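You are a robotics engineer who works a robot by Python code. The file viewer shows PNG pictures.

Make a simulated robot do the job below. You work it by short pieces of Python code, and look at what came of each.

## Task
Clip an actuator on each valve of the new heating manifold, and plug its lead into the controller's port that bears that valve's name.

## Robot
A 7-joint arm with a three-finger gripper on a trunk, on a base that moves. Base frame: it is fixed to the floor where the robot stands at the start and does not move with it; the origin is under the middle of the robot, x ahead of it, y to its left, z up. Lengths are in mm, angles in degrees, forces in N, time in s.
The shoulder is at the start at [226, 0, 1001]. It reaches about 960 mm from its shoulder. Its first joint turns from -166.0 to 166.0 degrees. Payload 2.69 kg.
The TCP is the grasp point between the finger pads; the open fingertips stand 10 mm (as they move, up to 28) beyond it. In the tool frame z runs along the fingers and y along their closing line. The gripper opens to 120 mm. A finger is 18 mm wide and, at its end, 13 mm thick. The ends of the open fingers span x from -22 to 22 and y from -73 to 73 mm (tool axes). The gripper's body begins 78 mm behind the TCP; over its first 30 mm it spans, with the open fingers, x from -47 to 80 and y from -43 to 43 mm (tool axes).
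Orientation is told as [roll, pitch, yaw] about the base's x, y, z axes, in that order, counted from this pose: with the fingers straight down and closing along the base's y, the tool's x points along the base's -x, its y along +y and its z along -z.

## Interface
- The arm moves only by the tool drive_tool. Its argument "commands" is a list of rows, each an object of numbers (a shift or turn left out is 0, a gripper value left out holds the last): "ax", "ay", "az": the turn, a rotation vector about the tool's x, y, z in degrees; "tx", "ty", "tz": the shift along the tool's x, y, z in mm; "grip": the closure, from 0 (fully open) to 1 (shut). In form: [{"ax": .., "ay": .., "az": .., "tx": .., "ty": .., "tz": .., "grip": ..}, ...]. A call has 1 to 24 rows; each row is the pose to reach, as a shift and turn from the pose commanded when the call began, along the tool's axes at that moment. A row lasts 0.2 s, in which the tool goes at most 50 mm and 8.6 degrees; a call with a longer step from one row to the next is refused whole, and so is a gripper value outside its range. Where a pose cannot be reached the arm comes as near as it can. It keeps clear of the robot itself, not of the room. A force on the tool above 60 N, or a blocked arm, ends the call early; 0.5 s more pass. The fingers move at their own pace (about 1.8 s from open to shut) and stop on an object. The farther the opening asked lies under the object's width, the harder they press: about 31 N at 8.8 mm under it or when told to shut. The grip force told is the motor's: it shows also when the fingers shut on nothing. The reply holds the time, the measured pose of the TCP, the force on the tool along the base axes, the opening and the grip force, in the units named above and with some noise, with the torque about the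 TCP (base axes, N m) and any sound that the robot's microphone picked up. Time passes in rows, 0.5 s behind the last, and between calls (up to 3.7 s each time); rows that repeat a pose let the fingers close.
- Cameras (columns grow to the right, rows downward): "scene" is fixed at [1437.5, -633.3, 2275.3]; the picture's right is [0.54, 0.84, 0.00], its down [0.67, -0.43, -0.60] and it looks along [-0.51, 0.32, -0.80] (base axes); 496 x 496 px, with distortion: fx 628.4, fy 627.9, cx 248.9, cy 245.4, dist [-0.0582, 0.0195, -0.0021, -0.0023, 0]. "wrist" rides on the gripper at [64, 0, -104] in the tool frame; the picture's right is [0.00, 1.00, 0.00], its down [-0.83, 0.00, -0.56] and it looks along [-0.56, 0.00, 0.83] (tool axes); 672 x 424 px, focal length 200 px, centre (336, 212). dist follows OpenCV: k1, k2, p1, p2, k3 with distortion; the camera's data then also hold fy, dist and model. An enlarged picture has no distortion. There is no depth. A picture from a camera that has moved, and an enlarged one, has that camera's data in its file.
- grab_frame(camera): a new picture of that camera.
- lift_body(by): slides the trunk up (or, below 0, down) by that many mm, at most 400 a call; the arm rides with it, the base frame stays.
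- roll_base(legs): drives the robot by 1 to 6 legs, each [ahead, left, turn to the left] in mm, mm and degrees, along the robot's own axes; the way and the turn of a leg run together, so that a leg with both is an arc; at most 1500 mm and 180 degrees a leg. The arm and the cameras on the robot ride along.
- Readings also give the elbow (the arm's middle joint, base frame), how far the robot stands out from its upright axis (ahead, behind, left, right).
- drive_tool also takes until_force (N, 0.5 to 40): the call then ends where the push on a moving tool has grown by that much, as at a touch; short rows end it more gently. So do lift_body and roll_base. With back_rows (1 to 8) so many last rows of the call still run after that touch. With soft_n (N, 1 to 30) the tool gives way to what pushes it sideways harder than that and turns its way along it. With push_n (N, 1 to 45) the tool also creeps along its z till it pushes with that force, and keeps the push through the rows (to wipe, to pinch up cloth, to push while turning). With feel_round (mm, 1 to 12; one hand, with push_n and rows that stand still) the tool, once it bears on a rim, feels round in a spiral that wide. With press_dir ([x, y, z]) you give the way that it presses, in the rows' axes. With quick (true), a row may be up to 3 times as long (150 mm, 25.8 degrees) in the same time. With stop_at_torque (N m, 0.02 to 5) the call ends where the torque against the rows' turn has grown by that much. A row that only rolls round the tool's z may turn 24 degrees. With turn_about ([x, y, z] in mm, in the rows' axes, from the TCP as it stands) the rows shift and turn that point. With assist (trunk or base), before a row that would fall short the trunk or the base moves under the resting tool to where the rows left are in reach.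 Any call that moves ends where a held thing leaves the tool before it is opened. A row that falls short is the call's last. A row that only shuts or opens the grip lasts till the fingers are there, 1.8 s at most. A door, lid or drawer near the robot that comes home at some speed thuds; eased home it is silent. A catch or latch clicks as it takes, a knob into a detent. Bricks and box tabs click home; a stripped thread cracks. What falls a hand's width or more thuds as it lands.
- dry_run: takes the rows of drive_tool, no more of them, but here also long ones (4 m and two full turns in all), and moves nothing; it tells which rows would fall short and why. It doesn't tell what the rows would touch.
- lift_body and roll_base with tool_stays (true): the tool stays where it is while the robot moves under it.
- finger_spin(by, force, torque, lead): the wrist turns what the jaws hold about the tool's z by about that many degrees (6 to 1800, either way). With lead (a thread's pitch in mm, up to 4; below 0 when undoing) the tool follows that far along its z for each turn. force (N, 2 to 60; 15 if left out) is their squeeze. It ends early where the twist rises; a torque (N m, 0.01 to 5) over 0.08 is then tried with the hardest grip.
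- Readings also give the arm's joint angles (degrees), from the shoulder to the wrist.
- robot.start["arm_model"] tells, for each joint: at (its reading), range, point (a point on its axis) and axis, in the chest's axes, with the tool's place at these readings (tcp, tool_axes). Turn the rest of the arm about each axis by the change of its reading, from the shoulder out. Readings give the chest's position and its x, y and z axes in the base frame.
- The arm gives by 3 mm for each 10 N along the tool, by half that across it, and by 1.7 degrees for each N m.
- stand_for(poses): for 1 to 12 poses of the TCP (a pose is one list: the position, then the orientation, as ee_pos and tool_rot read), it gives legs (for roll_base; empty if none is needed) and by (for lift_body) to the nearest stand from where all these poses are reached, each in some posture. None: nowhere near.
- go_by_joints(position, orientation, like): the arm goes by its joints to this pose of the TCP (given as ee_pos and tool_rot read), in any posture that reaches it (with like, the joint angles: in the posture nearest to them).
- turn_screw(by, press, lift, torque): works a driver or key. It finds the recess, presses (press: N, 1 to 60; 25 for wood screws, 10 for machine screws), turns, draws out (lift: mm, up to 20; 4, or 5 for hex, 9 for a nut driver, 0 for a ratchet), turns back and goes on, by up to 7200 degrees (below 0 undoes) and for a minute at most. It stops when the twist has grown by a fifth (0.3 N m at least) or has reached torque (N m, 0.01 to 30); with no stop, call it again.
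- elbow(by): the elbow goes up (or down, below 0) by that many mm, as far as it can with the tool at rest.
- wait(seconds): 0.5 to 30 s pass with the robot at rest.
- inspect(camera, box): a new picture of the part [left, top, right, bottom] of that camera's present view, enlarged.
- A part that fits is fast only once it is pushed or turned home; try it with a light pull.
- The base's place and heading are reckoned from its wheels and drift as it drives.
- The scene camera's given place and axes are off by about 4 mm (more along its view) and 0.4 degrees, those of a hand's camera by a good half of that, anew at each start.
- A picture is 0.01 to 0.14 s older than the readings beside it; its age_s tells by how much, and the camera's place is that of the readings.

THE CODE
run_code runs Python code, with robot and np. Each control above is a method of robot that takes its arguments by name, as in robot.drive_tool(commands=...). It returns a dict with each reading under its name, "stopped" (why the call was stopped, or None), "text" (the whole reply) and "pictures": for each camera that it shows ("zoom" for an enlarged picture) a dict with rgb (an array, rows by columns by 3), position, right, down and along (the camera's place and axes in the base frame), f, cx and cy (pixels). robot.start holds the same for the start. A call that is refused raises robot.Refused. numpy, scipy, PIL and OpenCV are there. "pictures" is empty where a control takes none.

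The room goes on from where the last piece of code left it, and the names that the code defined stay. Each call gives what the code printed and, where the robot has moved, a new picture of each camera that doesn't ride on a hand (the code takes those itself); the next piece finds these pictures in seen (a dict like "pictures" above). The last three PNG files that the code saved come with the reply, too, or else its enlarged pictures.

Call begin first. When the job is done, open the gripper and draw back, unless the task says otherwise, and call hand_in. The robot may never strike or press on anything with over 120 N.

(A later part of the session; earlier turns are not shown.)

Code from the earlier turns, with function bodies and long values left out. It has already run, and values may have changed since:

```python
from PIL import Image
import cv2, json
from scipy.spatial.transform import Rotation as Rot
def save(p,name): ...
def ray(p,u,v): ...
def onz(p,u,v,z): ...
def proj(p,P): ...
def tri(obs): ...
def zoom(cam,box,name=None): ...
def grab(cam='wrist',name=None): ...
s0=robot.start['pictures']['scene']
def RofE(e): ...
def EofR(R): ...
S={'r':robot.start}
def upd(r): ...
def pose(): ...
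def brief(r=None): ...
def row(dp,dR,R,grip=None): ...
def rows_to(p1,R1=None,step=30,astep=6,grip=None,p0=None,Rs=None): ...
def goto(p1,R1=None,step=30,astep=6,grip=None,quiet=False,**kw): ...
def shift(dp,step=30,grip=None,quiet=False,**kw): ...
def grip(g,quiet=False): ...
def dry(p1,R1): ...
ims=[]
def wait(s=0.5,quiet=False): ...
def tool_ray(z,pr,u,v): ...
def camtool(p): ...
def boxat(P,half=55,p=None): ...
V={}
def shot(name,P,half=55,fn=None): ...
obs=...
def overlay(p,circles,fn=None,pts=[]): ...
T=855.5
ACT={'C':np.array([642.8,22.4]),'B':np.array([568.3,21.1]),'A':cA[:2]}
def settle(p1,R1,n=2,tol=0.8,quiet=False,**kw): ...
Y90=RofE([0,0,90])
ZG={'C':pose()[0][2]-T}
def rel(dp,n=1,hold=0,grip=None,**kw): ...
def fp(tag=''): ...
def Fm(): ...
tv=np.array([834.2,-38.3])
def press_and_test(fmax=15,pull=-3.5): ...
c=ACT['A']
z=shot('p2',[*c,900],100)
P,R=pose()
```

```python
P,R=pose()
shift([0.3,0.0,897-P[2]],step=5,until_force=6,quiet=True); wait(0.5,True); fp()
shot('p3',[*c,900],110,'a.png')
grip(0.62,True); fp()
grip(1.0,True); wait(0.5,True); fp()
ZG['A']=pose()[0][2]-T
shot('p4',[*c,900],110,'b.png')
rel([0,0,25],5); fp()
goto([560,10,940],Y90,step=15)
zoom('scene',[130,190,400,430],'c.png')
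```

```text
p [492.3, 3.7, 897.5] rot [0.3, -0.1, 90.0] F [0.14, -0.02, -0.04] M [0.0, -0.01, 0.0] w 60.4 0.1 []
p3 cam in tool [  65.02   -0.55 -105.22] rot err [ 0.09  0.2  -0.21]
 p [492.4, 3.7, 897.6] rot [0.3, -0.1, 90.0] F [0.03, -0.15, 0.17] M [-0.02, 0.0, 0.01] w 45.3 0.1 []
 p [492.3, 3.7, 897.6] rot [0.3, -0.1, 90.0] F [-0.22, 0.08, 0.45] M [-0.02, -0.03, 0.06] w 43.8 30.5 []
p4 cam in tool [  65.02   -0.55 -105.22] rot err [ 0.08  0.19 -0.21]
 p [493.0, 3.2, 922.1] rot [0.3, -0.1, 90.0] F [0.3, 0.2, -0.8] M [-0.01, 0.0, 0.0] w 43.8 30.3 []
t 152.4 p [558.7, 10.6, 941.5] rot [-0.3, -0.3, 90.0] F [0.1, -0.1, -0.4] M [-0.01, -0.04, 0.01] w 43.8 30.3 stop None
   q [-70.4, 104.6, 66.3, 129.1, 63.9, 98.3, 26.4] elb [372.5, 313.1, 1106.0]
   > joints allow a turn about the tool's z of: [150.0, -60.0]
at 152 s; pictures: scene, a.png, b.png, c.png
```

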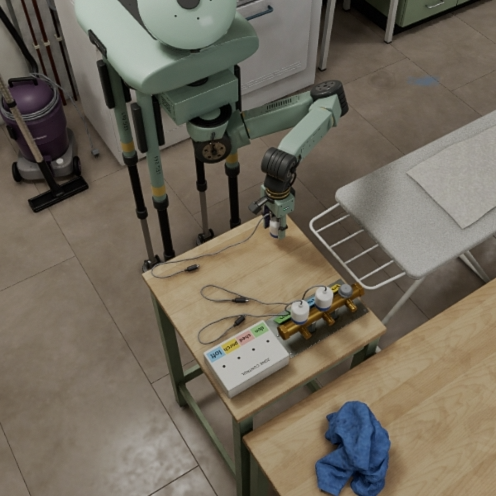

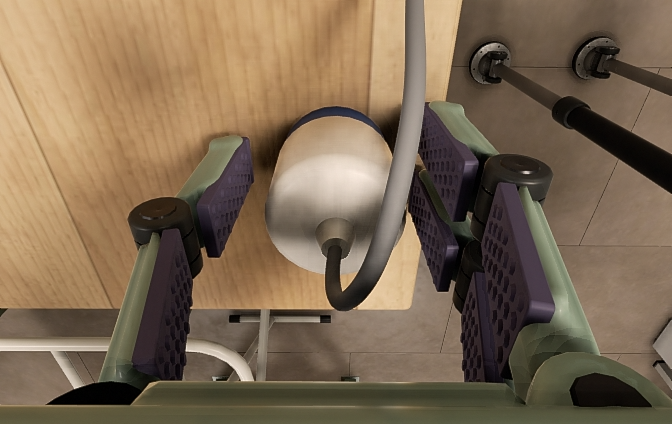

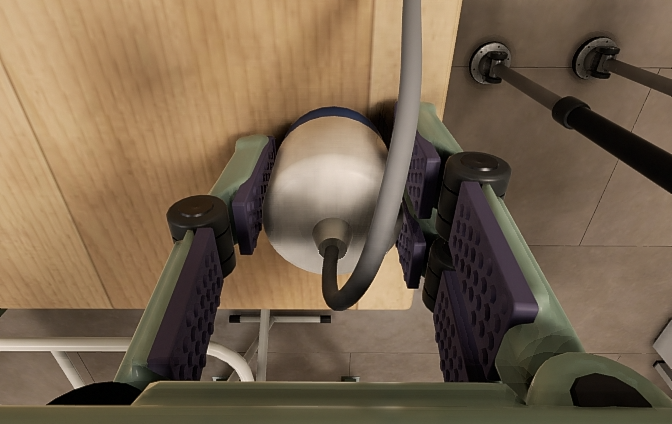

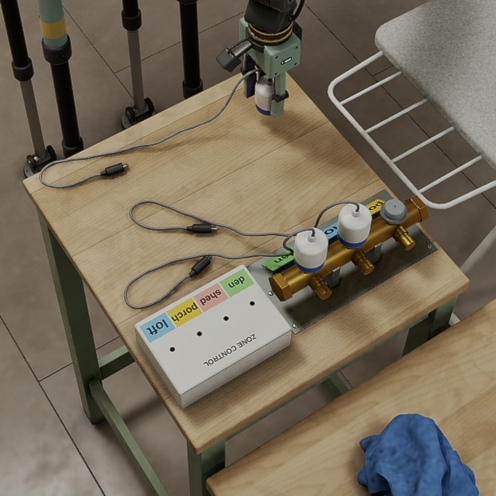

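```python
tv=np.array([834.4,35.0])
goto([600,70,975],Y90,step=15,quiet=True)
goto([740,75,1012],Y90,step=15,quiet=True); fp()
goto([*tv,1012],Y90,step=12,quiet=True); settle(np.array([*tv,1012]),Y90,1)
goto([*tv,997],Y90,step=6,quiet=True); wait(0.5,True); fp()
z=shot('l2',[*tv,950],70,'a.png')
zoom('scene',[130,190,400,430],'c.png')
```

```text
p [740.5, 76.2, 1011.4] rot [0.1, 0.3, 89.9] F [0.3, -0.4, -1.9] M [0.01, -0.01, -0.01] w 43.8 30.8 []
t 159.7 p [834.4, 36.4, 1011.3] rot [0.1, -0.1, 90.0] F [0.1, -1.1, -1.2] M [-0.02, -0.01, -0.02] w 43.8 29.8 stop None
   q [-35.6, 110.5, 81.5, 60.0, 75.8, 107.4, 61.8] elb [519.9, 167.4, 1131.5]
   > joints allow a turn about the tool's z of: [110.0, -240.0]
 p [834.6, 33.8, 997.9] rot [0.1, -0.2, 90.0] F [-0.03, -0.43, -0.89] M [0.02, 0.02, 0.0] w 43.8 29.9 []
l2 cam in tool [  64.93   -0.62 -105.83] rot err [-0.11  0.23 -0.24]
at 161 s; pictures: scene, a.png, c.png
```

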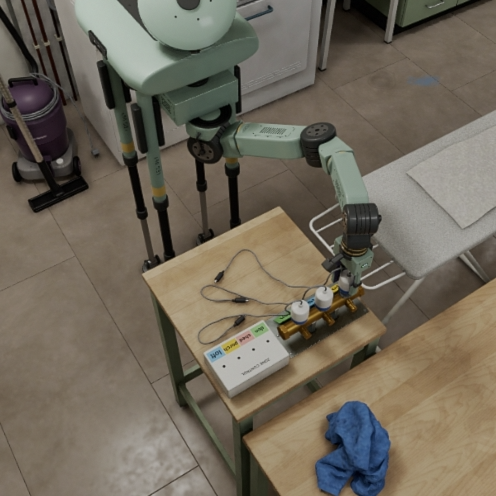

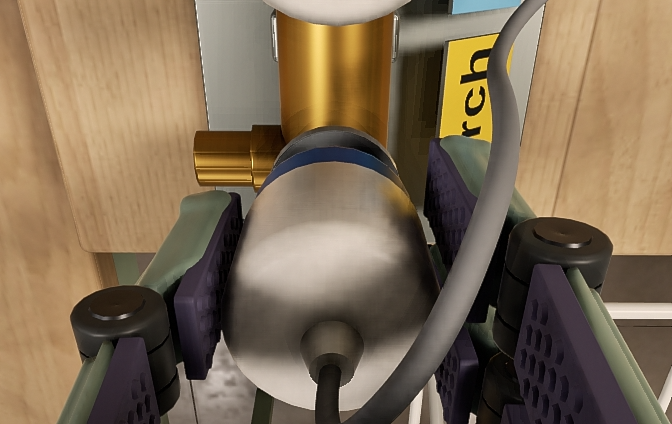

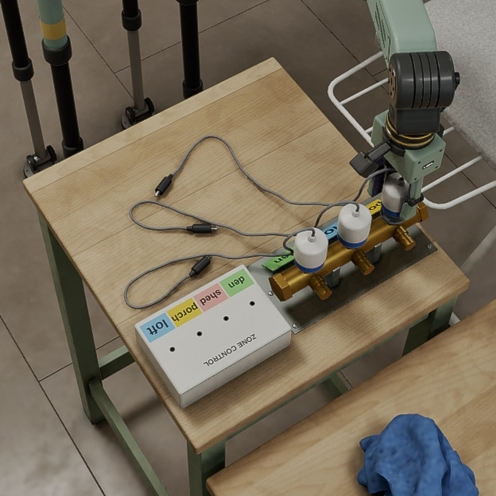

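```python
rel([-0.7,-1.0,-24],12,until_force=6); fp('down')
wait(0.5,True); fp()
print('bottom z',pose()[0][2]-ZG['A'])
z=shot('l3',[*tv,950],70,'a.png')
if pose()[0][2]-ZG['A']<939.5: press_and_test(13,-3.0)
```

```text
down p [834.0, 31.8, 981.3] rot [0.0, -0.1, 90.0] F [1.9, -0.7, 0.4] M [-0.05, -0.04, -0.01] w 43.6 29.9 ['heard: snap', "stopped in row 12: the force on the tool changed by as much as was asked; the commanded pose now lies on the row's line, as far along as the tool got"]
 p [834.0, 31.8, 981.3] rot [0.0, -0.1, 90.0] F [1.39, -0.82, 0.34] M [-0.02, -0.06, 0.01] w 43.6 30.6 []
bottom z 939.1999999999999
l3 cam in tool [  64.12   -0.3  -104.61] rot err [-0.06  0.11 -0.29]
down p [834.0, 31.8, 981.3] rot [-0.1, -0.1, 90.0] F [3.93, -1.38, 4.54] M [0.0, 0.01, 0.01] w 44.0 30.4 []
down p [833.9, 31.8, 981.3] rot [-0.1, -0.2, 90.0] F [5.24, -1.06, 8.38] M [0.0, 0.07, -0.01] w 44.0 29.7 []
down p [833.9, 31.8, 981.3] rot [-0.1, -0.2, 90.0] F [6.06, -1.19, 12.27] M [0.06, 0.02, 0.0] w 44.0 30.1 []
down p [833.9, 31.8, 981.3] rot [-0.1, -0.2, 90.1] F [6.64, -0.88, 15.61] M [0.05, 0.11, -0.06] w 44.0 30.1 []
up p [833.9, 31.8, 981.3] rot [-0.1, -0.2, 90.1] F [5.43, -0.99, 11.79] M [0.01, 0.02, 0.01] w 43.7 30.1 []
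up p [833.9, 31.8, 981.3] rot [-0.1, -0.2, 90.1] F [4.09, -1.31, 5.61] M [0.04, -0.06, -0.01] w 43.7 29.9 []
up p [833.9, 31.8, 981.3] rot [-0.1, -0.2, 90.1] F [3.6, -1.37, 4.0] M [-0.01, -0.06, 0.02] w 43.7 29.7 []
up p [833.9, 31.8, 981.3] rot [-0.1, -0.1, 90.1] F [3.03, -1.23, 2.1] M [-0.01, -0.04, 0.02] w 43.7 30.0 []
up p [834.0, 31.8, 981.3] rot [0.0, -0.1, 90.1] F [-2.04, -2.24, -0.44] M [0.0, -0.17, 0.05] w 43.7 29.9 []
up p [834.0, 31.8, 981.3] rot [-0.1, -0.1, 90.1] F [-0.55, -0.62, -0.06] M [-0.01, -0.12, -0.01] w 43.7 30.1 []
up p [833.9, 31.8, 981.3] rot [-0.1, -0.1, 90.1] F [2.21, -1.37, -2.37] M [-0.01, -0.13, -0.03] w 43.7 29.9 []
up p [833.9, 31.8, 981.3] rot [-0.1, -0.1, 90.1] F [1.6, -1.9, -4.5] M [-0.04, -0.18, 0.02] w 43.7 29.7 []
relax p [834.0, 31.8, 981.3] rot [0.0, -0.1, 90.1] F [-0.99, -1.14, -2.53] M [-0.06, -0.11, -0.01] w 43.7 30.0 []
at 179 s; pictures: scene, a.png
```

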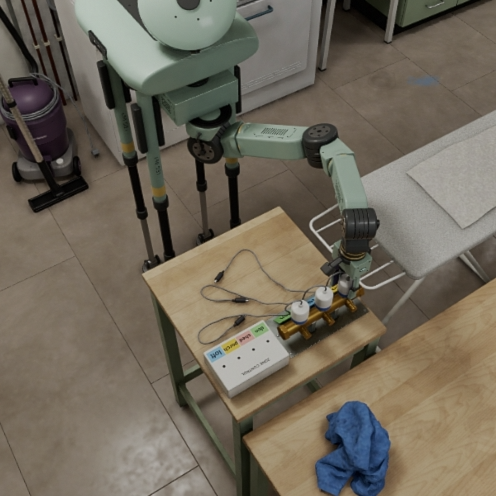

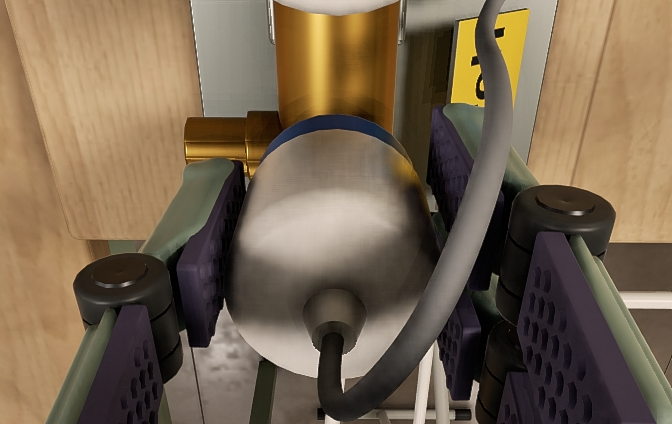

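```python
rel([0,0,-1.5],1,2); fp()
grip(0.5,True); fp('open')
rel([0,0,50],6,0); fp()
rel([0,0,45],4,0); fp()
goto([690,-100,1075],Y90,grip=0,quiet=True)
goto([670,-170,1000],Y90,quiet=True); wait(0.5,True)
shot('s1',[660,-210,860],90,'a.png')
save(V['s1w'],'b.png')
goto([670,-260,980],Y90,quiet=True); wait(0.5,True)
shot('s2',[660,-200,860],80,'c.png')
```

```text
p [834.0, 31.8, 981.3] rot [-0.1, -0.1, 90.1] F [-0.3, -0.52, 1.5] M [-0.02, -0.12, -0.02] w 43.7 30.1 []
open p [835.4, 33.7, 980.5] rot [0.2, 0.4, 90.0] F [-0.11, 0.49, 1.13] M [0.0, -0.01, 0.01] w 59.4 0.0 []
 p [833.4, 33.7, 1029.3] rot [0.2, 0.4, 90.0] F [0.2, 0.9, -0.3] M [0.0, 0.0, 0.02] w 59.4 0.1 []
 p [834.2, 32.9, 1075.6] rot [0.2, 0.4, 90.0] F [-0.4, -0.4, 0.2] M [-0.04, -0.02, 0.03] w 59.4 0.1 []
s1 cam in tool [  65.42    0.81 -104.31] rot err [-0.03  0.33 -0.28]
s2 cam in tool [  63.28    1.06 -103.99] rot err [ 0.04  0.21 -0.28]
at 188 s; pictures: scene, a.png, b.png, c.png
```

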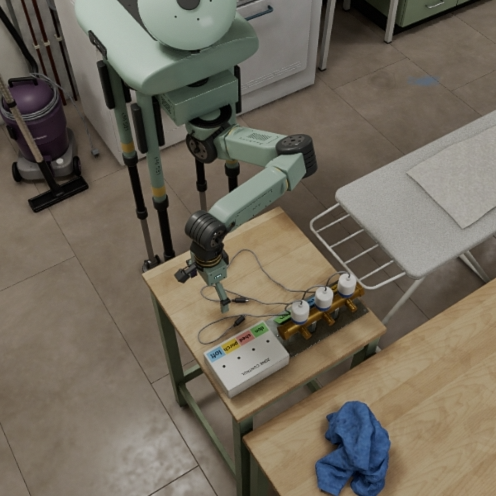

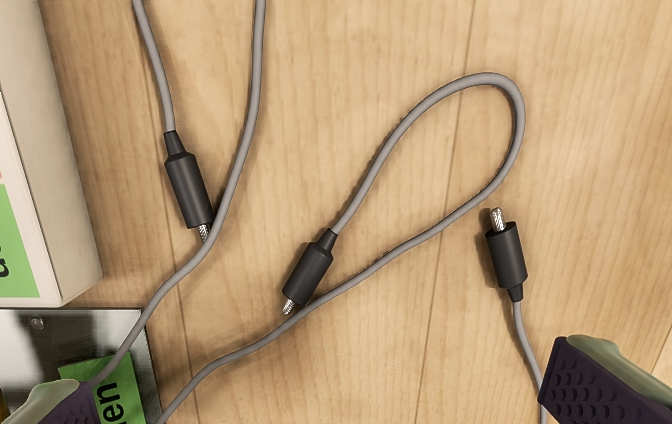

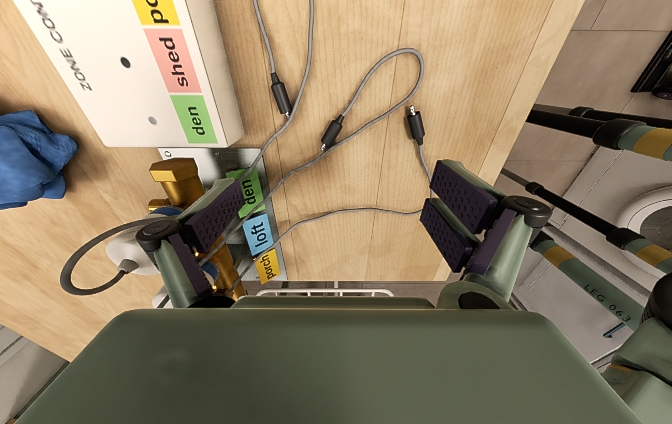

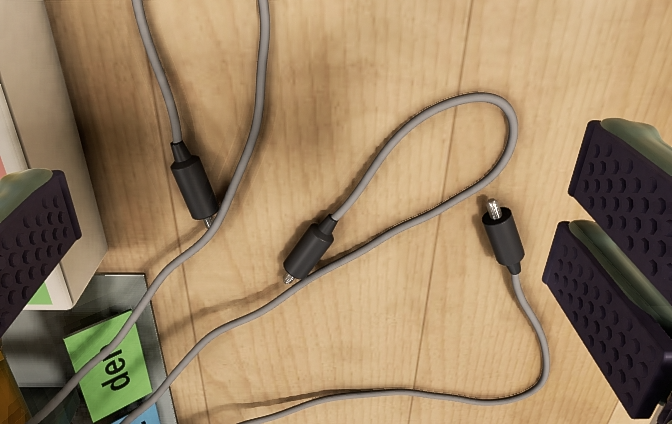

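```python
pts={'C_end':((170,131),(178,143)),'C_tip':((204,238),(211,226)),
'B_end':((333,231),(330,217)),'B_tip':((286,313),(287,282)),
'A_end':((516,301),(515,274)),'A_tip':((495,209),(492,201)),
'Blead':((480,78),(480,97))}
for k,(a,b) in pts.items(): print(k,tri([(V['s1'],*a),(V['s2'],*b)]),onz(V['s1'],*a,T+7))
for uv in [(486,232),(516,224),(497,286),(527,277),(501,228),(512,282),(492,217),(502,215)]: print(uv,onz(V['s1'],*uv,T+7))
print('box front bottom',onz(V['s1'],102,277,T),onz(V['s1'],45,0,T))
print('box corner', tri([(V['s1'],102,277),(V['s2'],107,250)]),tri([(V['s1'],60,305),(V['s2'],70,306)]))
```

```text
C_end (array([ 727.74, -240.27,  873.9 ]), [0.27, 0.27]) [ 730.87 -240.5   862.5 ]
C_tip (array([ 718.32, -201.27,  876.06]), [0.75, 0.75]) [ 721.98 -199.23  862.5 ]
B_end (array([ 662.37, -203.63,  871.52]), [0.72, 0.72]) [ 661.31 -202.36  862.5 ]
B_tip (array([ 684.03, -167.09,  872.51]), [0.01, 0.01]) [ 684.62 -164.12  862.5 ]
A_end (array([ 572.19, -173.38,  873.92]), [0.37, 0.37]) [ 567.75 -170.3   862.5 ]
A_tip (array([ 590.28, -212.66,  872.31]), [0.33, 0.33]) [ 587.27 -211.67  862.5 ]
Blead (array([ 603.28, -258.1 ,  867.32]), [1.3, 1.3]) [ 603.3  -258.43  862.5 ]
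(486, 232) [ 589.46 -202.09  862.5 ]
(516, 224) [ 576.14 -205.5   862.5 ]
(497, 286) [ 579.   -177.63  862.5 ]
(527, 277) [ 565.08 -181.94  862.5 ]
(501, 228) [ 582.77 -203.8   862.5 ]
(512, 282) [ 571.95 -179.56  862.5 ]
(492, 217) [ 587.96 -208.39  862.5 ]
(502, 215) [ 583.51 -209.23  862.5 ]
box front bottom [ 777.24 -180.05  855.5 ] [ 773.51 -281.8   855.5 ]
box corner (array([ 771.85, -182.82,  867.89]), [0.06, 0.06]) (array([ 774.06, -181.13,  909.23]), [0.04, 0.04])
at 188 s; pictures: none, as the robot has not moved
```

```python
goto([655,-295,930],Y90,grip=0.8,quiet=True); settle(np.array([655,-295,930]),Y90,1)
shot('t0',[660,-240,860],100,'a.png')
rel([0,0,-25],5,until_force=3); fp()
if not S['r']['stopped']:
    rel([0,0,-36],24,until_force=3); fp()
wait(0.5,True); fp()
shot('t1',[660,-260,860],100,'b.png')
rel([0,0,-1.5],2,3); fp()
rel([0,0,30],4); fp()
```

```text
t 190.5 p [654.1, -294.5, 931.2] rot [0.0, 0.3, 90.0] F [0.4, -0.4, 0.0] M [-0.01, -0.02, 0.04] w 23.8 0.1 stop None
   q [-15.3, 111.6, 85.8, 93.4, 68.1, 92.5, 10.5] elb [555.1, 54.5, 1136.1]
   > joints allow a turn about the tool's z of: [160.0, -180.0]
t0 cam in tool [  64.95   -0.9  -104.56] rot err [ 0.    0.08 -0.37]
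 p [655.2, -292.6, 904.9] rot [0.0, 0.3, 90.1] F [0.0, -0.1, 0.0] M [0.0, 0.03, -0.01] w 23.8 0.2 []
 p [655.9, -292.8, 887.7] rot [0.0, 0.3, 90.1] F [1.1, -1.2, 0.2] M [0.0, 0.01, 0.01] w 23.8 0.0 ["stopped in row 14: the force on the tool changed by as much as was asked; the commanded pose now lies on the row's line, as far along as the tool got"]
 p [655.9, -292.8, 887.7] rot [0.0, 0.3, 90.1] F [0.33, -0.13, -0.02] M [-0.01, -0.01, 0.0] w 23.8 0.2 []
t1 cam in tool [  64.65    0.41 -105.26] rot err [ 0.05  0.12 -0.22]
 p [655.8, -292.8, 887.7] rot [0.0, 0.2, 90.1] F [0.29, -0.1, 1.99] M [0.04, 0.03, 0.01] w 23.8 0.1 []
 p [657.1, -293.1, 916.8] rot [0.0, 0.3, 90.1] F [0.3, -0.7, -0.6] M [-0.03, -0.02, -0.01] w 24.0 0.1 []
at 198 s; pictures: scene, a.png, b.png
```

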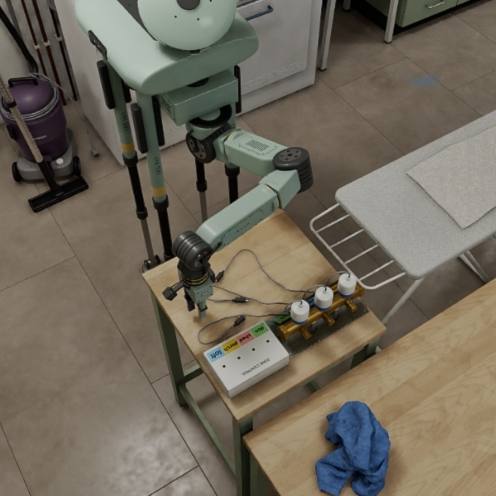

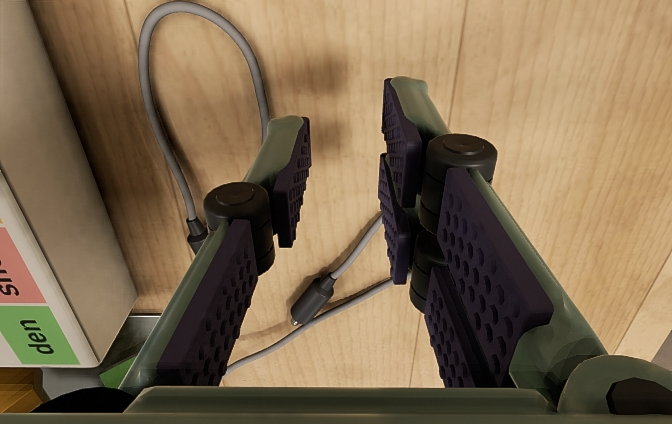

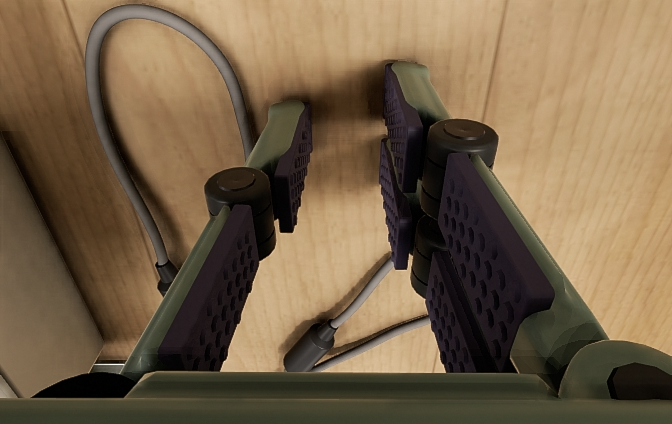

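```python
T=860.0
def Rins(psi=0,tilt=0):
    z=np.array([1.,0,0]); x=np.array([0,0,1.]); R=np.array([x,np.cross(z,x),z]).T
    return Rot.from_euler('z',psi,degrees=True).as_matrix()@Rot.from_euler('y',tilt,degrees=True).as_matrix()@R
print(EofR(Rins()))
goto([680,-260,1010],Y90,grip=0.9,quiet=True)
dry([720,-250,1030],Rins())
for y in (-201,-287,-330): dry([812,y,928],Rins())
```

```text
solution.py:74: UserWarning: Gimbal lock detected. Setting third angle to zero since it is not possible to uniquely determine all angles.
[180.  90.   0.]
every row is in reach
would fall short: row 10 (row 10: joint 2, 5 at its end (1 is at the shoulder); short by 14.0 mm and 10.0 degrees; another posture of the arm reaches the last pose; with assist the robot looks for a place from which the rows are in reach)
every row is in reach
every row is in reach
at 199 s; pictures: scene
```

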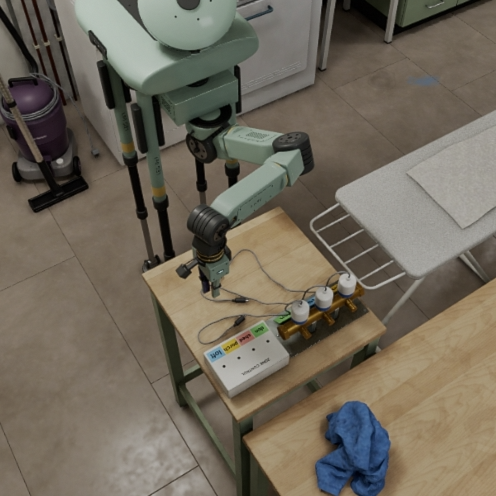

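```python
AM=robot.start['arm_model']
from scipy.optimize import least_squares
QL=np.array(AM['range'])
def fk(q,chest=None):
    if chest is None: chest=np.array(S['r']['chest position'])
    Rr=np.eye(3); t=np.zeros(3); pts=[]; axs=[]
    for i in range(7):
        a=np.array(AM['axis'][i]); a=a/np.linalg.norm(a); p=np.array(AM['point'][i])
        pts.append(Rr@p+t+chest); axs.append(Rr@a)
        Ri=Rot.from_rotvec(a*np.radians(q[i]-AM['at'][i])).as_matrix()
        t=Rr@(p-Ri@p)+t; Rr=Rr@Ri
    return Rr@np.array(AM['tcp'])+t+chest, Rr@np.array(AM['tool_axes']).T, pts, axs
p,R,pts,axs=fk(S['r']['joint angles']); print(p,EofR(R),S['r']['ee_pos'],pts[3],S['r']['elbow'],S['r']['chest position'])
def ik(P,R,q0,chest=None,w=0.02,fix=None):
    def f(q):
        p,Rr,_,_=fk(q,chest); e=[p-P,Rot.from_matrix(Rr@R.T).as_rotvec()*300,w*(q-q0)]
        if fix: e.append([5*(q[fix[0]]-fix[1])])
        return np.concatenate(e)
    s=least_squares(f,np.clip(q0,QL[:,0]+1,QL[:,1]-1),bounds=(QL[:,0],QL[:,1]))
    return s.x,np.linalg.norm(s.fun[:6])
q0=np.array([-15,110,86,100,150,70,-60.])
for psi in (-15,0,15):
  for y in (-201,-330):
    R=Rins(psi); P=np.array([834,y,928])-22*R[:,2]
    for q2 in (90,100,110,120):
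        q,e=ik(P,R,q0,fix=(1,q2)); print(psi,y,q.round(0),round(e,1),fk(q)[2][3].round(0))
```

```text
[ 679.78 -259.14 1010.83] [-0.04  0.31 90.  ] [680.8, -259.3, 1009.7] [ 541.3    66.68 1166.05] [540.4, 66.2, 1166.0] [125.8, 0.7, 1001.9]
-15 -201 [-44.  91.  89. 126. 164.  66. -84.] 75.7 [ 510.  224. 1008.]
-15 -201 [-41. 101.  95. 126. 164.  69. -96.] 72.3 [ 517.  204. 1069.]
-15 -201 [ -36.  112.  102.  125.  164.   71. -109.] 67.2 [ 520.  170. 1127.]
-15 -201 [ -28.  122.  113.  125.  164.   74. -124.] 60.2 [ 517.  120. 1180.]
-15 -330 [-20.  95.  93. 113. 164.  78. -91.] 73.4 [ 575.   92. 1030.]
-15 -330 [ -16.  104.  103.  112.  164.   80. -105.] 56.8 [ 573.   62. 1083.]
-15 -330 [ -10.  113.  114.  112.  164.   80. -119.] 39.1 [ 563.   28. 1131.]
-15 -330 [  -3.  122.  128.  112.  164.   79. -133.] 21.1 [ 544.  -10. 1173.]
0 -201 [-29.  96.  94. 121. 164.  92. -97.] 68.9 [ 555.  146. 1039.]
0 -201 [ -25.  105.  104.  120.  164.   93. -109.] 48.5 [ 557.  118. 1086.]
0 -201 [ -21.  113.  114.  120.  164.   92. -121.] 28.2 [ 552.   90. 1129.]
0 -201 [ -16.  121.  124.  121.  164.   90. -133.] 8.4 [ 541.   62. 1169.]
0 -330 [  -5.   98.  102.  104.  164.   98. -105.] 47.3 [ 585.    0. 1048.]
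0 -330 [  -4.  104.  110.  105.  164.   97. -113.] 23.0 [ 579.  -10. 1077.]
0 -330 [  -2.  110.  118.  106.  164.   94. -122.] 0.0 [ 571.  -17. 1109.]
0 -330 [   5.  120.  131.  106.  154.   90. -133.] 0.0 [ 545.  -56. 1162.]
15 -201 [ -15.   98.  103.  111.  164.  110. -108.] 40.0 [ 580.   63. 1045.]
15 -201 [ -15.  103.  109.  112.  164.  108. -115.] 15.7 [ 576.   57. 1072.]
15 -201 [ -13.  110.  117.  113.  160.  105. -123.] 0.0 [ 568.   44. 1110.]
15 -201 [  -6.  120.  127.  113.  150.  101. -134.] 0.0 [ 549.    5. 1163.]
15 -330 [   5.   96.  106.   92.  164.  110. -109.] 22.3 [ 581.  -62. 1033.]
15 -330 [   4.  100.  111.   94.  164.  108. -112.] 0.0 [ 579.  -57. 1052.]
15 -330 [   9.  110.  122.   94.  150.  104. -123.] 0.0 [ 561.  -83. 1107.]
15 -330 [  18.  120.  139.   94.  136.   96. -134.] 0.0 [ 527. -124. 1159.]
at 199 s; pictures: none, as the robot has not moved
```

```python
ch0=np.array(S['r']['chest position'])
def margin(q): return np.min(np.minimum(q-QL[:,0],QL[:,1]-q))
def best(P,R,ch,q0,q2s=(90,100,110,116)):
    out=[]
    for q2 in q2s:
        q,e=ik(P,R,q0,ch,fix=(1,q2))
        if e<1: out.append((margin(q),q))
    return max(out,key=lambda a:a[0]) if out else (None,None)
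for d in [(0,0,0),(-100,0,0),(-200,0,0),(0,-100,0),(0,100,0),(0,0,-100),(-100,0,-100),(-100,100,0)]:
    for psi in (0,15):
        R=Rins(psi); P=np.array([834,-201,928])-22*R[:,2]
        m,q=best(P,R,ch0+d,q0)
        print(d,psi,m if m is None else (round(m),q.round(0),fk(q,ch0+d)[2][3].round(0)))
print('flipped')
qf=np.array([-15,105,100,115,0,-90,60.])
for y in (-201,-287,-330):
    R=Rins(0); P=np.array([834,y,928])-22*R[:,2]
    for q2 in (100,110):
        q,e=ik(P,R,qf,fix=(1,q2)); print(y,q.round(0),round(e,1),fk(q)[2][3].round(0))
```

```text
(0, 0, 0) 0 None
(0, 0, 0) 15 (8, array([  -9.,  116.,  122.,  113.,  154.,  103., -129.]), array([ 558.,   22., 1143.]))
(-100, 0, 0) 0 None
(-100, 0, 0) 15 (8, array([  -4.,  116.,  131.,   95.,  153.,   87., -129.]), array([ 460.,   -2., 1139.]))
(-200, 0, 0) 0 None
(-200, 0, 0) 15 (11, array([   1.,  110.,  136.,   72.,  153.,   71., -124.]), array([ 372.,  -32., 1101.]))
(0, -100, 0) 0 None
(0, -100, 0) 15 (0, array([ -26.,  116.,  120.,  123.,  164.,  100., -128.]), array([ 537.,   18., 1144.]))
(0, 100, 0) 0 (4, array([  -3.,  116.,  124.,  110.,  160.,   92., -128.]), array([ 559.,   90., 1142.]))
(0, 100, 0) 15 (10, array([   4.,  110.,  121.,   99.,  153.,  105., -123.]), array([ 567.,   46., 1108.]))
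(0, 0, -100) 0 (0, array([ -30.,  116.,  101.,  123.,  164.,   87., -112.]), array([ 526.,  134., 1054.]))
(0, 0, -100) 15 (8, array([ -18.,  116.,  104.,  114.,  155.,  103., -113.]), array([ 547.,   70., 1052.]))
(-100, 0, -100) 0 None
(-100, 0, -100) 15 (8, array([ -14.,  116.,  111.,   96.,  155.,   88., -112.]), array([ 453.,   47., 1048.]))
(-100, 100, 0) 0 (4, array([   1.,  116.,  132.,   93.,  160.,   76., -130.]), array([ 459.,   69., 1138.]))
(-100, 100, 0) 15 (14, array([   8.,  110.,  129.,   81.,  150.,   88., -122.]), array([ 464.,   24., 1104.]))
flipped
-201 [-28. 100. 108. 122.  -0. -92.  70.] 0.0 [ 557.  138. 1054.]
-201 [-24. 110. 115. 122.  -7. -92.  59.] 0.0 [ 553.  110. 1111.]
-287 [-14. 100. 108. 112.  -5. -96.  69.] 0.0 [ 580.   52. 1054.]
-287 [ -9. 110. 117. 112. -13. -94.  58.] 0.0 [ 570.   26. 1110.]
-330 [ -7. 100. 109. 106.  -7. -97.  69.] 0.0 [ 584.    9. 1053.]
-330 [ -2. 110. 118. 106. -16. -94.  58.] 0.0 [ 571.  -17. 1109.]
at 199 s; pictures: none, as the robot has not moved
```

```python
def wrist_pic(fn,half=55):
    p,R,pts,axs=fk(S['r']['joint angles']); W=pts[5]
    c=proj(s0,(W*2+p)/3); z=zoom('scene',[c[0]-half,c[1]-half,c[0]+half,c[1]+half])
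    im=z['rgb'].copy()
    a=axs[5]; u=np.cross(a,[0,0,1.]); u/=np.linalg.norm(u); v=np.cross(a,u)
    for s in (-40,40):
        Pp=[proj(z,W+a*s+45*(np.cos(t)*u+np.sin(t)*v)) for t in np.linspace(0,2*np.pi,50)]
        cv2.polylines(im,[np.int32(np.array(Pp)*16)],False,(255,0,0),1,cv2.LINE_AA,4)
    Image.fromarray(np.hstack([z['rgb'],im])).save(fn); print('W',W,'axis6',a)
wrist_pic('a.png')
qn=np.array(S['r']['joint angles']); print(qn)
qf=np.array([-15,110,85,90,-110,-92,-120.])
for nm,P,yaw in [('C',[724,-222,888],103),('C',[724,-222,888],80),('B',[671,-188,888],59),('A',[580,-188,888],-66)]:
    for q2 in (100,110):
        g=qf.copy(); g[6]=-160+(103-yaw)
        q,e=ik(np.array(P),RofE([0,0,yaw]),g,fix=(1,q2)); print(nm,yaw,q.round(0),round(e,1))
```

```text
W [ 679.63 -257.87 1246.22] axis6 [ 0.95  0.31 -0.  ]
[-18.  116.2  80.6  85.5  64.1 100.1  17.9]
C 103 [ -22.  100.   82.   90. -100.  -98. -172.] 2.1
C 103 [ -22.  110.   92.   90. -110.  -88. -170.] 0.0
C 80 [ -22.  100.   82.   90. -100.  -98. -150.] 0.0
C 80 [ -22.  110.   92.   90. -110.  -88. -147.] 0.0
B 59 [ -30.  100.   80.  104. -102.  -97. -135.] 0.0
B 59 [ -31.  110.   87.  104. -110.  -88. -132.] 0.0
A -66 [ -34.  100.   76.  120. -106.  -97.  -23.] 0.0
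A -66 [ -36.  110.   82.  120. -111.  -87.  -20.] 0.0
at 199 s; pictures: a.png
```

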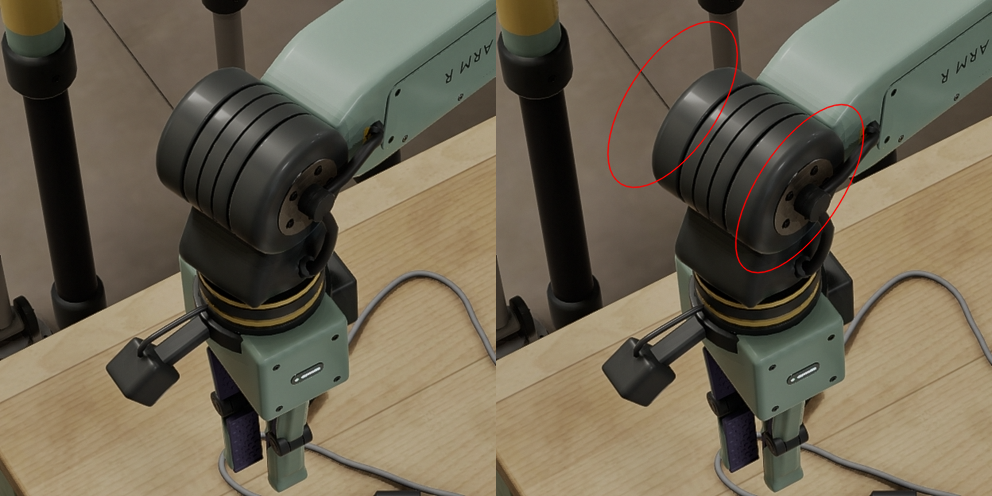

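```python
goto([620,-280,1090],Y90,quiet=True); brief()
def gj(q):
    p,R,_,_=fk(q)
    r=upd(robot.go_by_joints(position=[float(x) for x in p],orientation=[float(x) for x in EofR(R)],like=[float(x) for x in q])); brief(); return r
qn=np.array(S['r']['joint angles'])
q1=np.array([-14,112,75,92,40,25,-30.]); q2=np.array([-14,112,75,92,-60,-25,-90.]); q3=np.array([-14,112,75,92,-112,-100,-140.])
for a,b in [(qn,q1),(q1,q2),(q2,q3)]:
    print([fk(a+(b-a)*t)[0].round(0).tolist() for t in np.linspace(0,1,5)])
```

```text
t 200.4 p [618.3, -281.5, 1089.5] rot [0.1, -0.3, 90.0] F [0.1, 0.1, -0.2] M [0.0, 0.01, 0.01] w 11.7 0.1 stop None
   q [-14.4, 121.3, 72.8, 84.0, 59.0, 108.1, 10.5] elb [526.5, 41.1, 1197.3]
   > joints allow a turn about the tool's z of: [160.0, -180.0]
[[618.0, -281.0, 1090.0], [608.0, -366.0, 1083.0], [597.0, -440.0, 1105.0], [594.0, -495.0, 1148.0], [606.0, -526.0, 1203.0]]
[[606.0, -526.0, 1203.0], [611.0, -528.0, 1262.0], [651.0, -522.0, 1294.0], [700.0, -513.0, 1283.0], [729.0, -505.0, 1231.0]]
[[729.0, -505.0, 1231.0], [751.0, -475.0, 1158.0], [737.0, -431.0, 1084.0], [692.0, -373.0, 1029.0], [632.0, -306.0, 1006.0]]
at 200 s; pictures: scene
```

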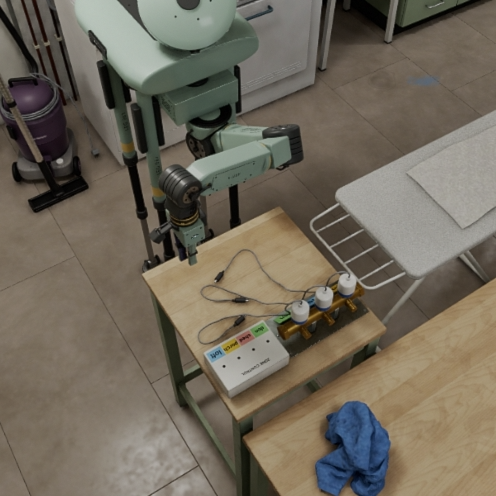

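```python
for q in (q1,q2,q3):
    r=gj(q)
    if r['stopped']: break
```

```text
t 203.0 p [607.5, -524.9, 1202.7] rot [79.0, 33.1, 169.3] F [0.2, -0.2, -0.2] M [-0.02, -0.02, 0.03] w 11.7 0.1 stop None
   q [-16.3, 122.6, 84.3, 92.1, 6.1, 20.5, -4.7] elb [524.7, 49.1, 1198.4]
t 206.3 p [729.5, -504.5, 1230.5] rot [-86.3, -51.0, 23.1] F [0.0, 0.0, 0.9] M [-0.01, 0.01, 0.02] w 11.7 0.0 stop None
   q [-16.1, 120.7, 82.8, 92.1, 123.7, 17.2, 76.8] elb [533.2, 48.5, 1190.7]
t 211.9 p [630.5, -306.6, 1005.4] rot [-3.0, 1.4, 56.7] F [-0.4, 0.2, -0.4] M [-0.04, -0.03, -0.01] w 11.7 0.1 stop None
   q [-13.4, 109.7, 72.7, 92.3, -109.6, -102.4, -141.1] elb [559.9, 45.2, 1134.7]
at 212 s; pictures: scene
```

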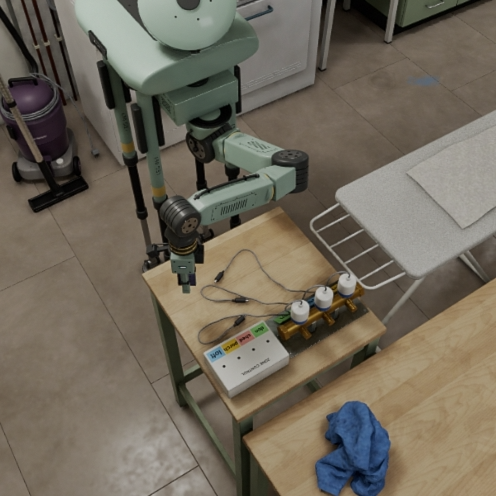

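```python
goto([700,-270,1000],RofE([0,0,-40]),astep=8,quiet=True); brief()
goto([740,-260,1000],RofE([0,0,-130]),astep=8,quiet=True); brief()
dry([780,-240,1000],Rins())
goto([780,-240,1000],Rins(),astep=7); 
goto([790,-201,965],Rins(),step=15); wait(0.5,True)
shot('h1',[834,-201,905],90,'a.png'); save(V['h1w'],'b.png')
zoom('scene',[130,190,400,430],'c.png')
```

```text
t 214.9 p [699.8, -270.3, 999.5] rot [-0.4, 0.2, -40.4] F [0.9, 0.2, -0.5] M [-0.01, 0.02, -0.02] w 11.7 0.0 stop None
   q [-13.0, 106.5, 73.6, 80.6, -104.9, -108.1, -32.1] elb [567.0, 45.6, 1114.9]
   > joints allow a turn about the tool's z of: [200.0, -140.0]
t 217.7 p [741.7, -259.4, 1000.4] rot [0.2, -0.1, -129.8] F [-0.2, -0.2, 0.8] M [0.02, -0.01, -0.01] w 11.7 0.1 stop None
   q [-11.6, 106.6, 75.4, 72.7, -102.2, -108.2, 64.5] elb [571.2, 35.8, 1114.7]
   > joints allow a turn about the tool's z of: [100.0, -240.0]
every row is in reach
t 221.1 p [778.7, -240.3, 999.8] rot [-130.2, 89.4, 49.9] F [-0.7, -0.2, -0.6] M [-0.02, 0.03, 0.02] w 11.7 0.1 stop None
   q [-23.2, 109.2, 100.7, 124.5, -12.7, -97.4, 70.9] elb [556.6, 99.9, 1113.5]
   > joints allow a turn about the tool's z of: [110.0, -330.0]
t 222.2 p [790.6, -201.3, 963.5] rot [95.2, 90.0, -84.8] F [-0.2, 0.2, -0.4] M [-0.02, 0.02, -0.03] w 11.7 0.0 stop None
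   q [-28.5, 107.0, 105.1, 126.4, -7.2, -94.2, 67.9] elb [546.9, 135.6, 1096.8]
   > joints allow a turn about the tool's z of: [120.0, -330.0]
h1 cam in tool [  66.86    0.15 -103.93] rot err [-0.12  0.29 -0.24]
at 223 s; pictures: scene, a.png, b.png, c.png
```

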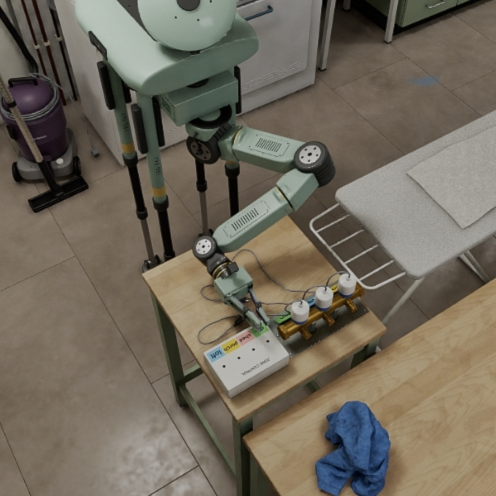

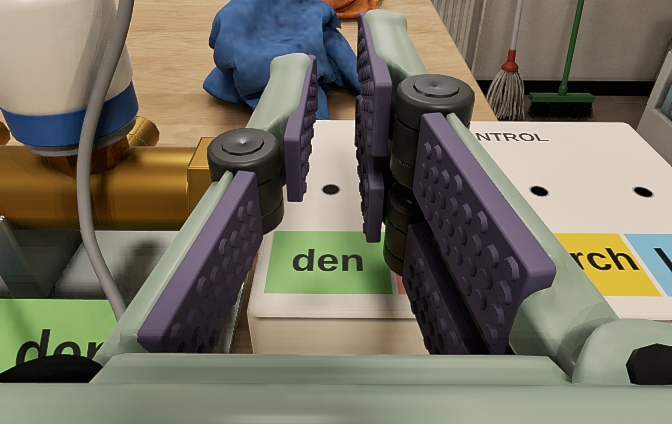

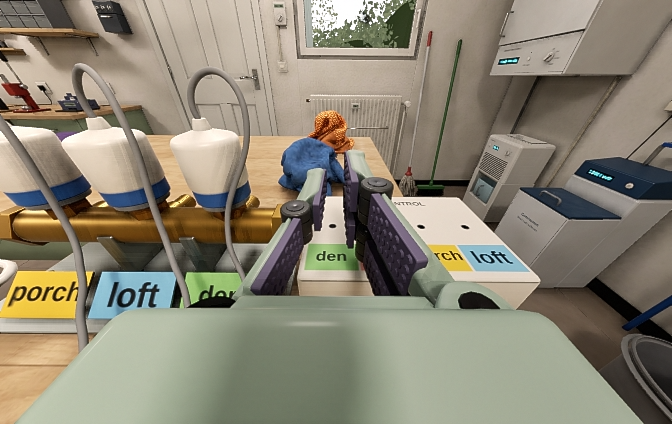

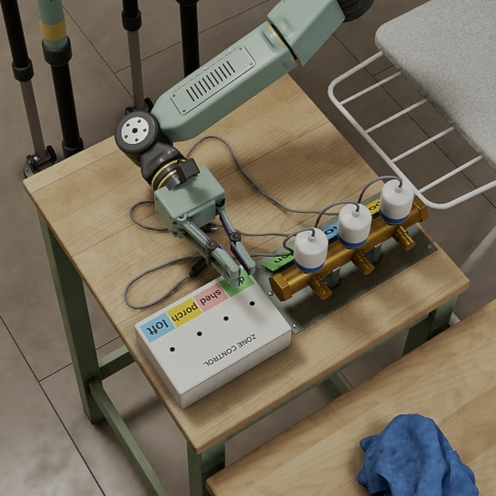

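```python
PORT={}
for k,o in {'den':[('h1',331,189),('z1',488,252),('v4',330.5,115)],'porch':[('h1',539,191),('z1',227.5,249)],'loft':[('h1',643,192),('z1',97,247)]}.items():
    X,e=tri([(V[a],u,v) for a,u,v in o]); PORT[k]=X; print(k,X,e,[onz(V[a],u,v,905) for a,u,v in o])
goto([760,-250,1000],Rins(),step=20,quiet=True)
goto([730,-260,1000],RofE([0,0,-130]),astep=7,quiet=True)
goto([720,-250,990],RofE([0,0,-20]),astep=8,quiet=True)
goto([720,-225,950],RofE([0,0,90]),astep=8,grip=0.6); wait(0.5,True)
shot('c1',[720,-225,866],80,'a.png')
```

```text
den [ 832.32 -202.02  914.02] [4.42, 3.84, 2.88] [array([ 849.23, -198.71,  905.  ]), array([ 833.13, -201.51,  905.  ]), array([ 833.87, -202.33,  905.  ])]
porch [ 826.18 -280.78  920.48] [3.28, 3.28] [array([ 848.64, -289.28,  905.  ]), array([ 832.94, -286.49,  905.  ])]
loft [ 826.88 -321.16  919.49] [3.38, 3.38] [array([ 848.35, -334.47,  905.  ]), array([ 832.66, -328.96,  905.  ])]
t 233.9 p [720.0, -226.4, 949.1] rot [0.2, -0.2, 90.1] F [0.3, 0.0, 0.4] M [0.01, 0.02, 0.03] w 48.1 0.0 stop None
   q [-21.3, 113.4, 87.3, 85.9, -113.3, -94.4, -156.0] elb [546.1, 86.5, 1144.5]
   > joints allow a turn about the tool's z of: [330.0, -20.0]
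c1 cam in tool [  65.33   -0.03 -105.33] rot err [-0.01  0.18 -0.1 ]
at 234 s; pictures: scene, a.png
```

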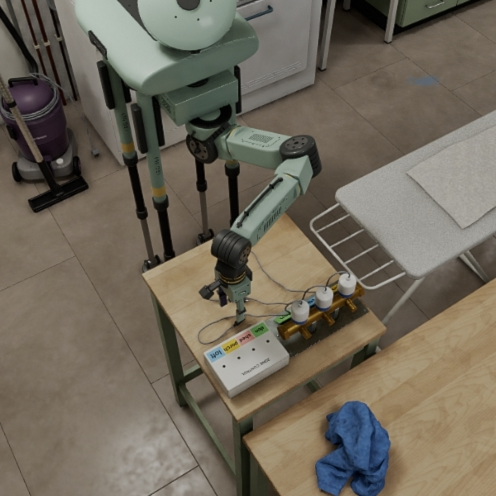

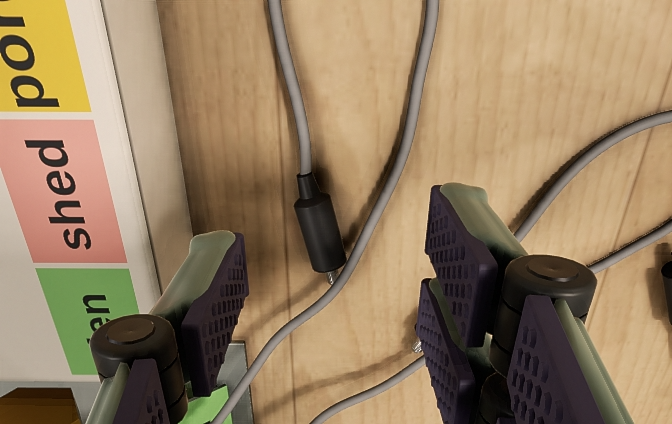

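```python
OB={
'vden':obs['den'],'vloft':obs['loft'],'vporch':obs['porch'],
'pden':[('h1',331,189),('z1',488,252),('v4',330.5,115),('d5',258,118)],
'pshed':[('z1',358,250.5),('v4',330,27),('d5',253.5,43)],
'pporch':[('h1',539,191),('z1',227.5,249)],'ploft':[('h1',643,192),('z1',97,247)],
'e1':[('a1',343,299),('a2',273,335)],'e2':[('a1',123,299),('a2',38,335)],
'gC':[('a1',293.5,236),('a2',187.5,220)],'gB':[('a1',452.5,233),('a2',371,216)],
'Cend':[('s1',170,131),('s2',178,143),('c1',305,174)],'Bend':[('s1',333,231),('s2',330,217),('t0',333,277),('t1',332,325)],
'Atip':[('s1',495,209),('s2',492,201)],'Aend':[('s1',516,301),('s2',515,274)],
'lab1':[('z1',430,183),('v4',373,150),('c1',72,375),('h1',272,231)],
'lab2':[('z1',572,97),('v4',421,151),('h1',263,292)],
}
OB['lab1']=[('z1',560,184),('v4',373,150),('c1',72,375),('h1',272,231)]
def corr(p,x):
    Rc=np.array([p['right'],p['down'],p['along']]).T
    U,_,Vt=np.linalg.svd(Rc); Rc=U@Vt
    q=dict(p); q['position']=np.array(p['position'])+Rc@x[:3]
    Rn=Rc@Rot.from_rotvec(np.radians(x[3:6])).as_matrix()
    q['right'],q['down'],q['along']=Rn.T; q['f']=p['f']*(1+x[6]/100)
    if 'fy' in q: q['fy']=q['f']
    return q
def resid(x,show=False,prior=1):
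    out=[]
    for k,o in OB.items():
        oo=[(corr(V[a],x),u,v) for a,u,v in o]; X,e=tri(oo)
        for p,u,v in oo:
            o_,d=ray(p,u,v); w=X-o_; out+=list(w-d*(w@d))
        if show: print(k,X,e)
    return np.concatenate([out,prior*x/np.array([4,4,4,2,2,2,1])])
s=least_squares(resid,np.zeros(7)); print(s.x,np.sqrt(np.mean(resid(np.zeros(7))**2)),np.sqrt(np.mean(s.fun**2))); _=resid(s.x,True); XC=s.x
```

```text
[ 3.56  2.61 -1.07 -0.31 -0.56 -0.04 -0.39] 1.1930204104525617 0.34017046934574413
vden [ 833.43 -108.38  955.87] [1.11, 0.72, 0.31, 0.81]
vloft [833.77 -36.18 955.65] [0.94, 0.51, 0.16, 1.06]
vporch [834.    35.71 956.37] [0.37, 0.4, 0.42]
pden [ 832.76 -201.03  913.07] [0.34, 0.3, 0.36, 0.17]
pshed [ 832.58 -242.8   913.33] [0.18, 0.54, 0.53]
pporch [ 833.73 -284.85  911.81] [0.3, 0.3]
ploft [ 833.89 -327.07  911.4 ] [0.51, 0.51]
e1 [610.05  97.06 859.02] [0.06, 0.06]
e2 [744.48  96.48 860.47] [0.18, 0.18]
gC [641.71  24.75 916.3 ] [0.11, 0.11]
gB [567.19  23.72 914.73] [0.24, 0.24]
Cend [ 727.77 -237.76  874.23] [0.72, 1.04, 1.18]
Bend [ 660.73 -200.21  871.05] [0.76, 1.51, 0.48, 0.33]
Atip [ 588.96 -209.96  875.09] [0.32, 0.32]
Aend [ 571.15 -170.76  877.06] [0.38, 0.38]
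lab1 [ 808.81 -180.95  912.64] [0.26, 0.84, 0.4, 0.94]
lab2 [ 781.3  -181.06  912.64] [0.3, 0.31, 0.32]
at 234 s; pictures: none, as the robot has not moved
```

```python
for (z,pr),pts in zip(ims,[[(311,103,9),(361,55,22),(356,151,-4),(297,268,-9),(392,217,4),(384,313,-22)],[(918-672,103,9),(1100-672,55,22),(1088-672,151,-4),(887-672,265,-9),(1146-672,215,4),(1117-672,311,-22)]]):
    for u,v,x in pts:
        o,d=tool_ray(corr(z,XC),pr,u,v); print(o, o+d*(x-o[0])/d[0])
zc1=corr(V['c1'],XC)
for n,uv in dict(end=(305,174),rearL=(294,206),rearR=(330,197),frontL=(314,270),frontR=(346,262),tip=(333,284)).items(): print(n,onz(zc1,*uv,T+7))
for uv in [(432,0),(415,100),(395,180),(370,230),(345,278),(310,310),(275,0),(295,95)]: print(onz(zc1,*uv,T+3))
```

```text
[  63.61    1.5  -107.83] [ 9.   -6.61 27.45]
[  63.61    1.5  -107.83] [22.    6.61 27.47]
[  63.61    1.5  -107.83] [-4.    5.77 24.61]
[  63.61    1.5  -107.83] [ -9.    -7.81 -20.49]
[  63.61    1.5  -107.83] [  4.    11.86 -20.02]
[  63.61    1.5  -107.83] [-22.    11.49 -20.7 ]
[  63.61    1.39 -107.93] [  9.   -24.21  27.22]
[  63.61    1.39 -107.93] [22.   23.8  27.62]
[  63.61    1.39 -107.93] [-4.   22.6  24.72]
[  63.61    1.39 -107.93] [ -9.   -25.6  -19.73]
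[  63.61    1.39 -107.93] [  4.    28.53 -19.2 ]
[  63.61    1.39 -107.93] [-22.    25.55 -19.99]
end [ 729.38 -236.    867.  ]
rearL [ 733.88 -224.34  867.  ]
rearR [ 720.57 -227.69  867.  ]
frontL [ 727.23 -198.38  867.  ]
frontR [ 714.56 -201.82  867.  ]
tip [ 719.74 -192.16  867.  ]
[ 688.68 -287.55  863.  ]
[ 691.64 -259.43  863.  ]
[ 696.79 -232.62  863.  ]
[ 705.32 -213.42  863.  ]
[ 714.87 -192.83  863.  ]
[ 729.66 -177.74  863.  ]
[ 736.89 -287.7   863.  ]
[ 732.02 -261.06  863.  ]
at 234 s; pictures: none, as the robot has not moved
```

```python
def cshot(name,P,half=55,fn=None):
    w=grab('wrist'); z=zoom('wrist',boxat(P,half,w),fn); z['pose']=pose(); V[name]=z; V[name+'w']=w
    return corr(z,XC)
hd=np.array([-0.236,0.972,0]); front=np.array([720.9,-200.1,0])
G=front-27*hd; Rg=RofE([0,0,101])
st=G-28*hd
goto([st[0],st[1],925],Rg,grip=0.81,step=10,quiet=True); settle(np.array([st[0],st[1],925]),Rg,1)
goto([st[0],st[1],903],Rg,step=5,quiet=True,until_force=4); wait(0.5,True); fp()
z=cshot('c2',[*st[:2],866],75,'a.png')
```

```text
t 236.7 p [733.0, -252.3, 925.0] rot [-0.2, 0.2, 101.2] F [-0.4, -0.2, -0.1] M [-0.03, 0.03, -0.02] w 22.8 0.0 stop None
   q [-16.8, 111.8, 90.7, 82.6, -111.5, -91.8, -167.2] elb [557.5, 65.3, 1130.4]
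   > joints allow a turn about the tool's z of: [340.0, -10.0]
 p [734.4, -253.2, 902.5] rot [0.2, -0.1, 101.0] F [-0.56, -0.1, -0.39] M [-0.02, 0.02, 0.04] w 22.8 0.0 []
at 239 s; pictures: scene, a.png
```

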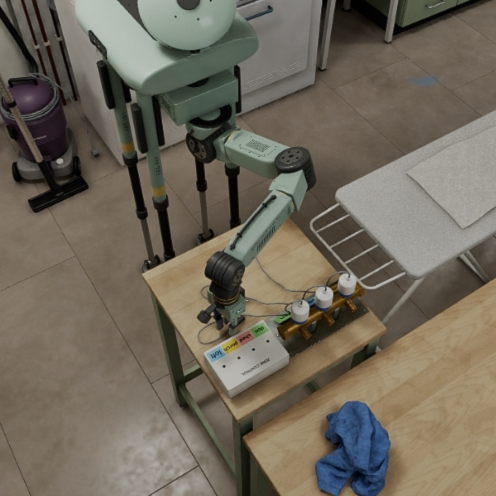

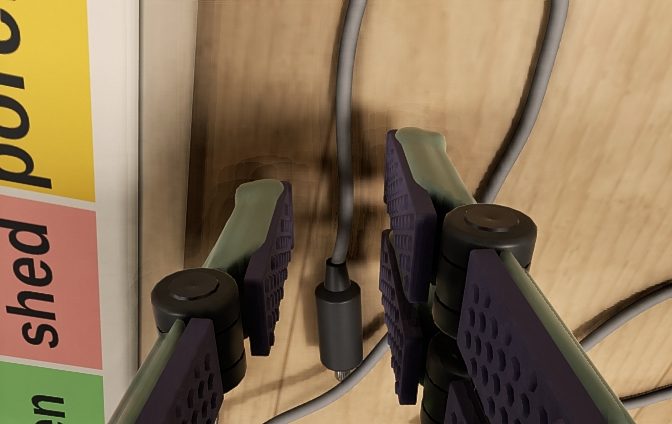

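```python
rel([0,0,-18],12,until_force=3); fp('touch')
rel([0,0,2.0],1,2); fp('up')
z=cshot('c3',[*st[:2],866],75,'a.png')
P,R=pose(); d=G-np.array([P[0],P[1],0])
rel(d,10,2,until_force=4); fp('slide')
z=cshot('c4',[*G[:2],866],75,'b.png')
zoom('scene',[200,280,280,360],'c.png')
```

```text
touch p [734.0, -253.9, 887.7] rot [0.2, -0.1, 101.0] F [-0.7, 0.4, -0.6] M [0.0, -0.01, -0.01] w 22.8 0.0 ["stopped in row 12: the force on the tool changed by as much as was asked; the commanded pose now lies on the row's line, as far along as the tool got"]
up p [732.6, -254.9, 889.9] rot [0.2, -0.1, 101.0] F [-0.22, -0.21, 0.12] M [0.01, 0.02, 0.01] w 22.8 0.0 []
slide p [728.5, -225.3, 890.3] rot [0.2, -0.1, 101.2] F [0.3, -0.56, 1.19] M [0.04, 0.05, 0.03] w 22.8 0.0 []
at 245 s; pictures: scene, a.png, b.png, c.png
```

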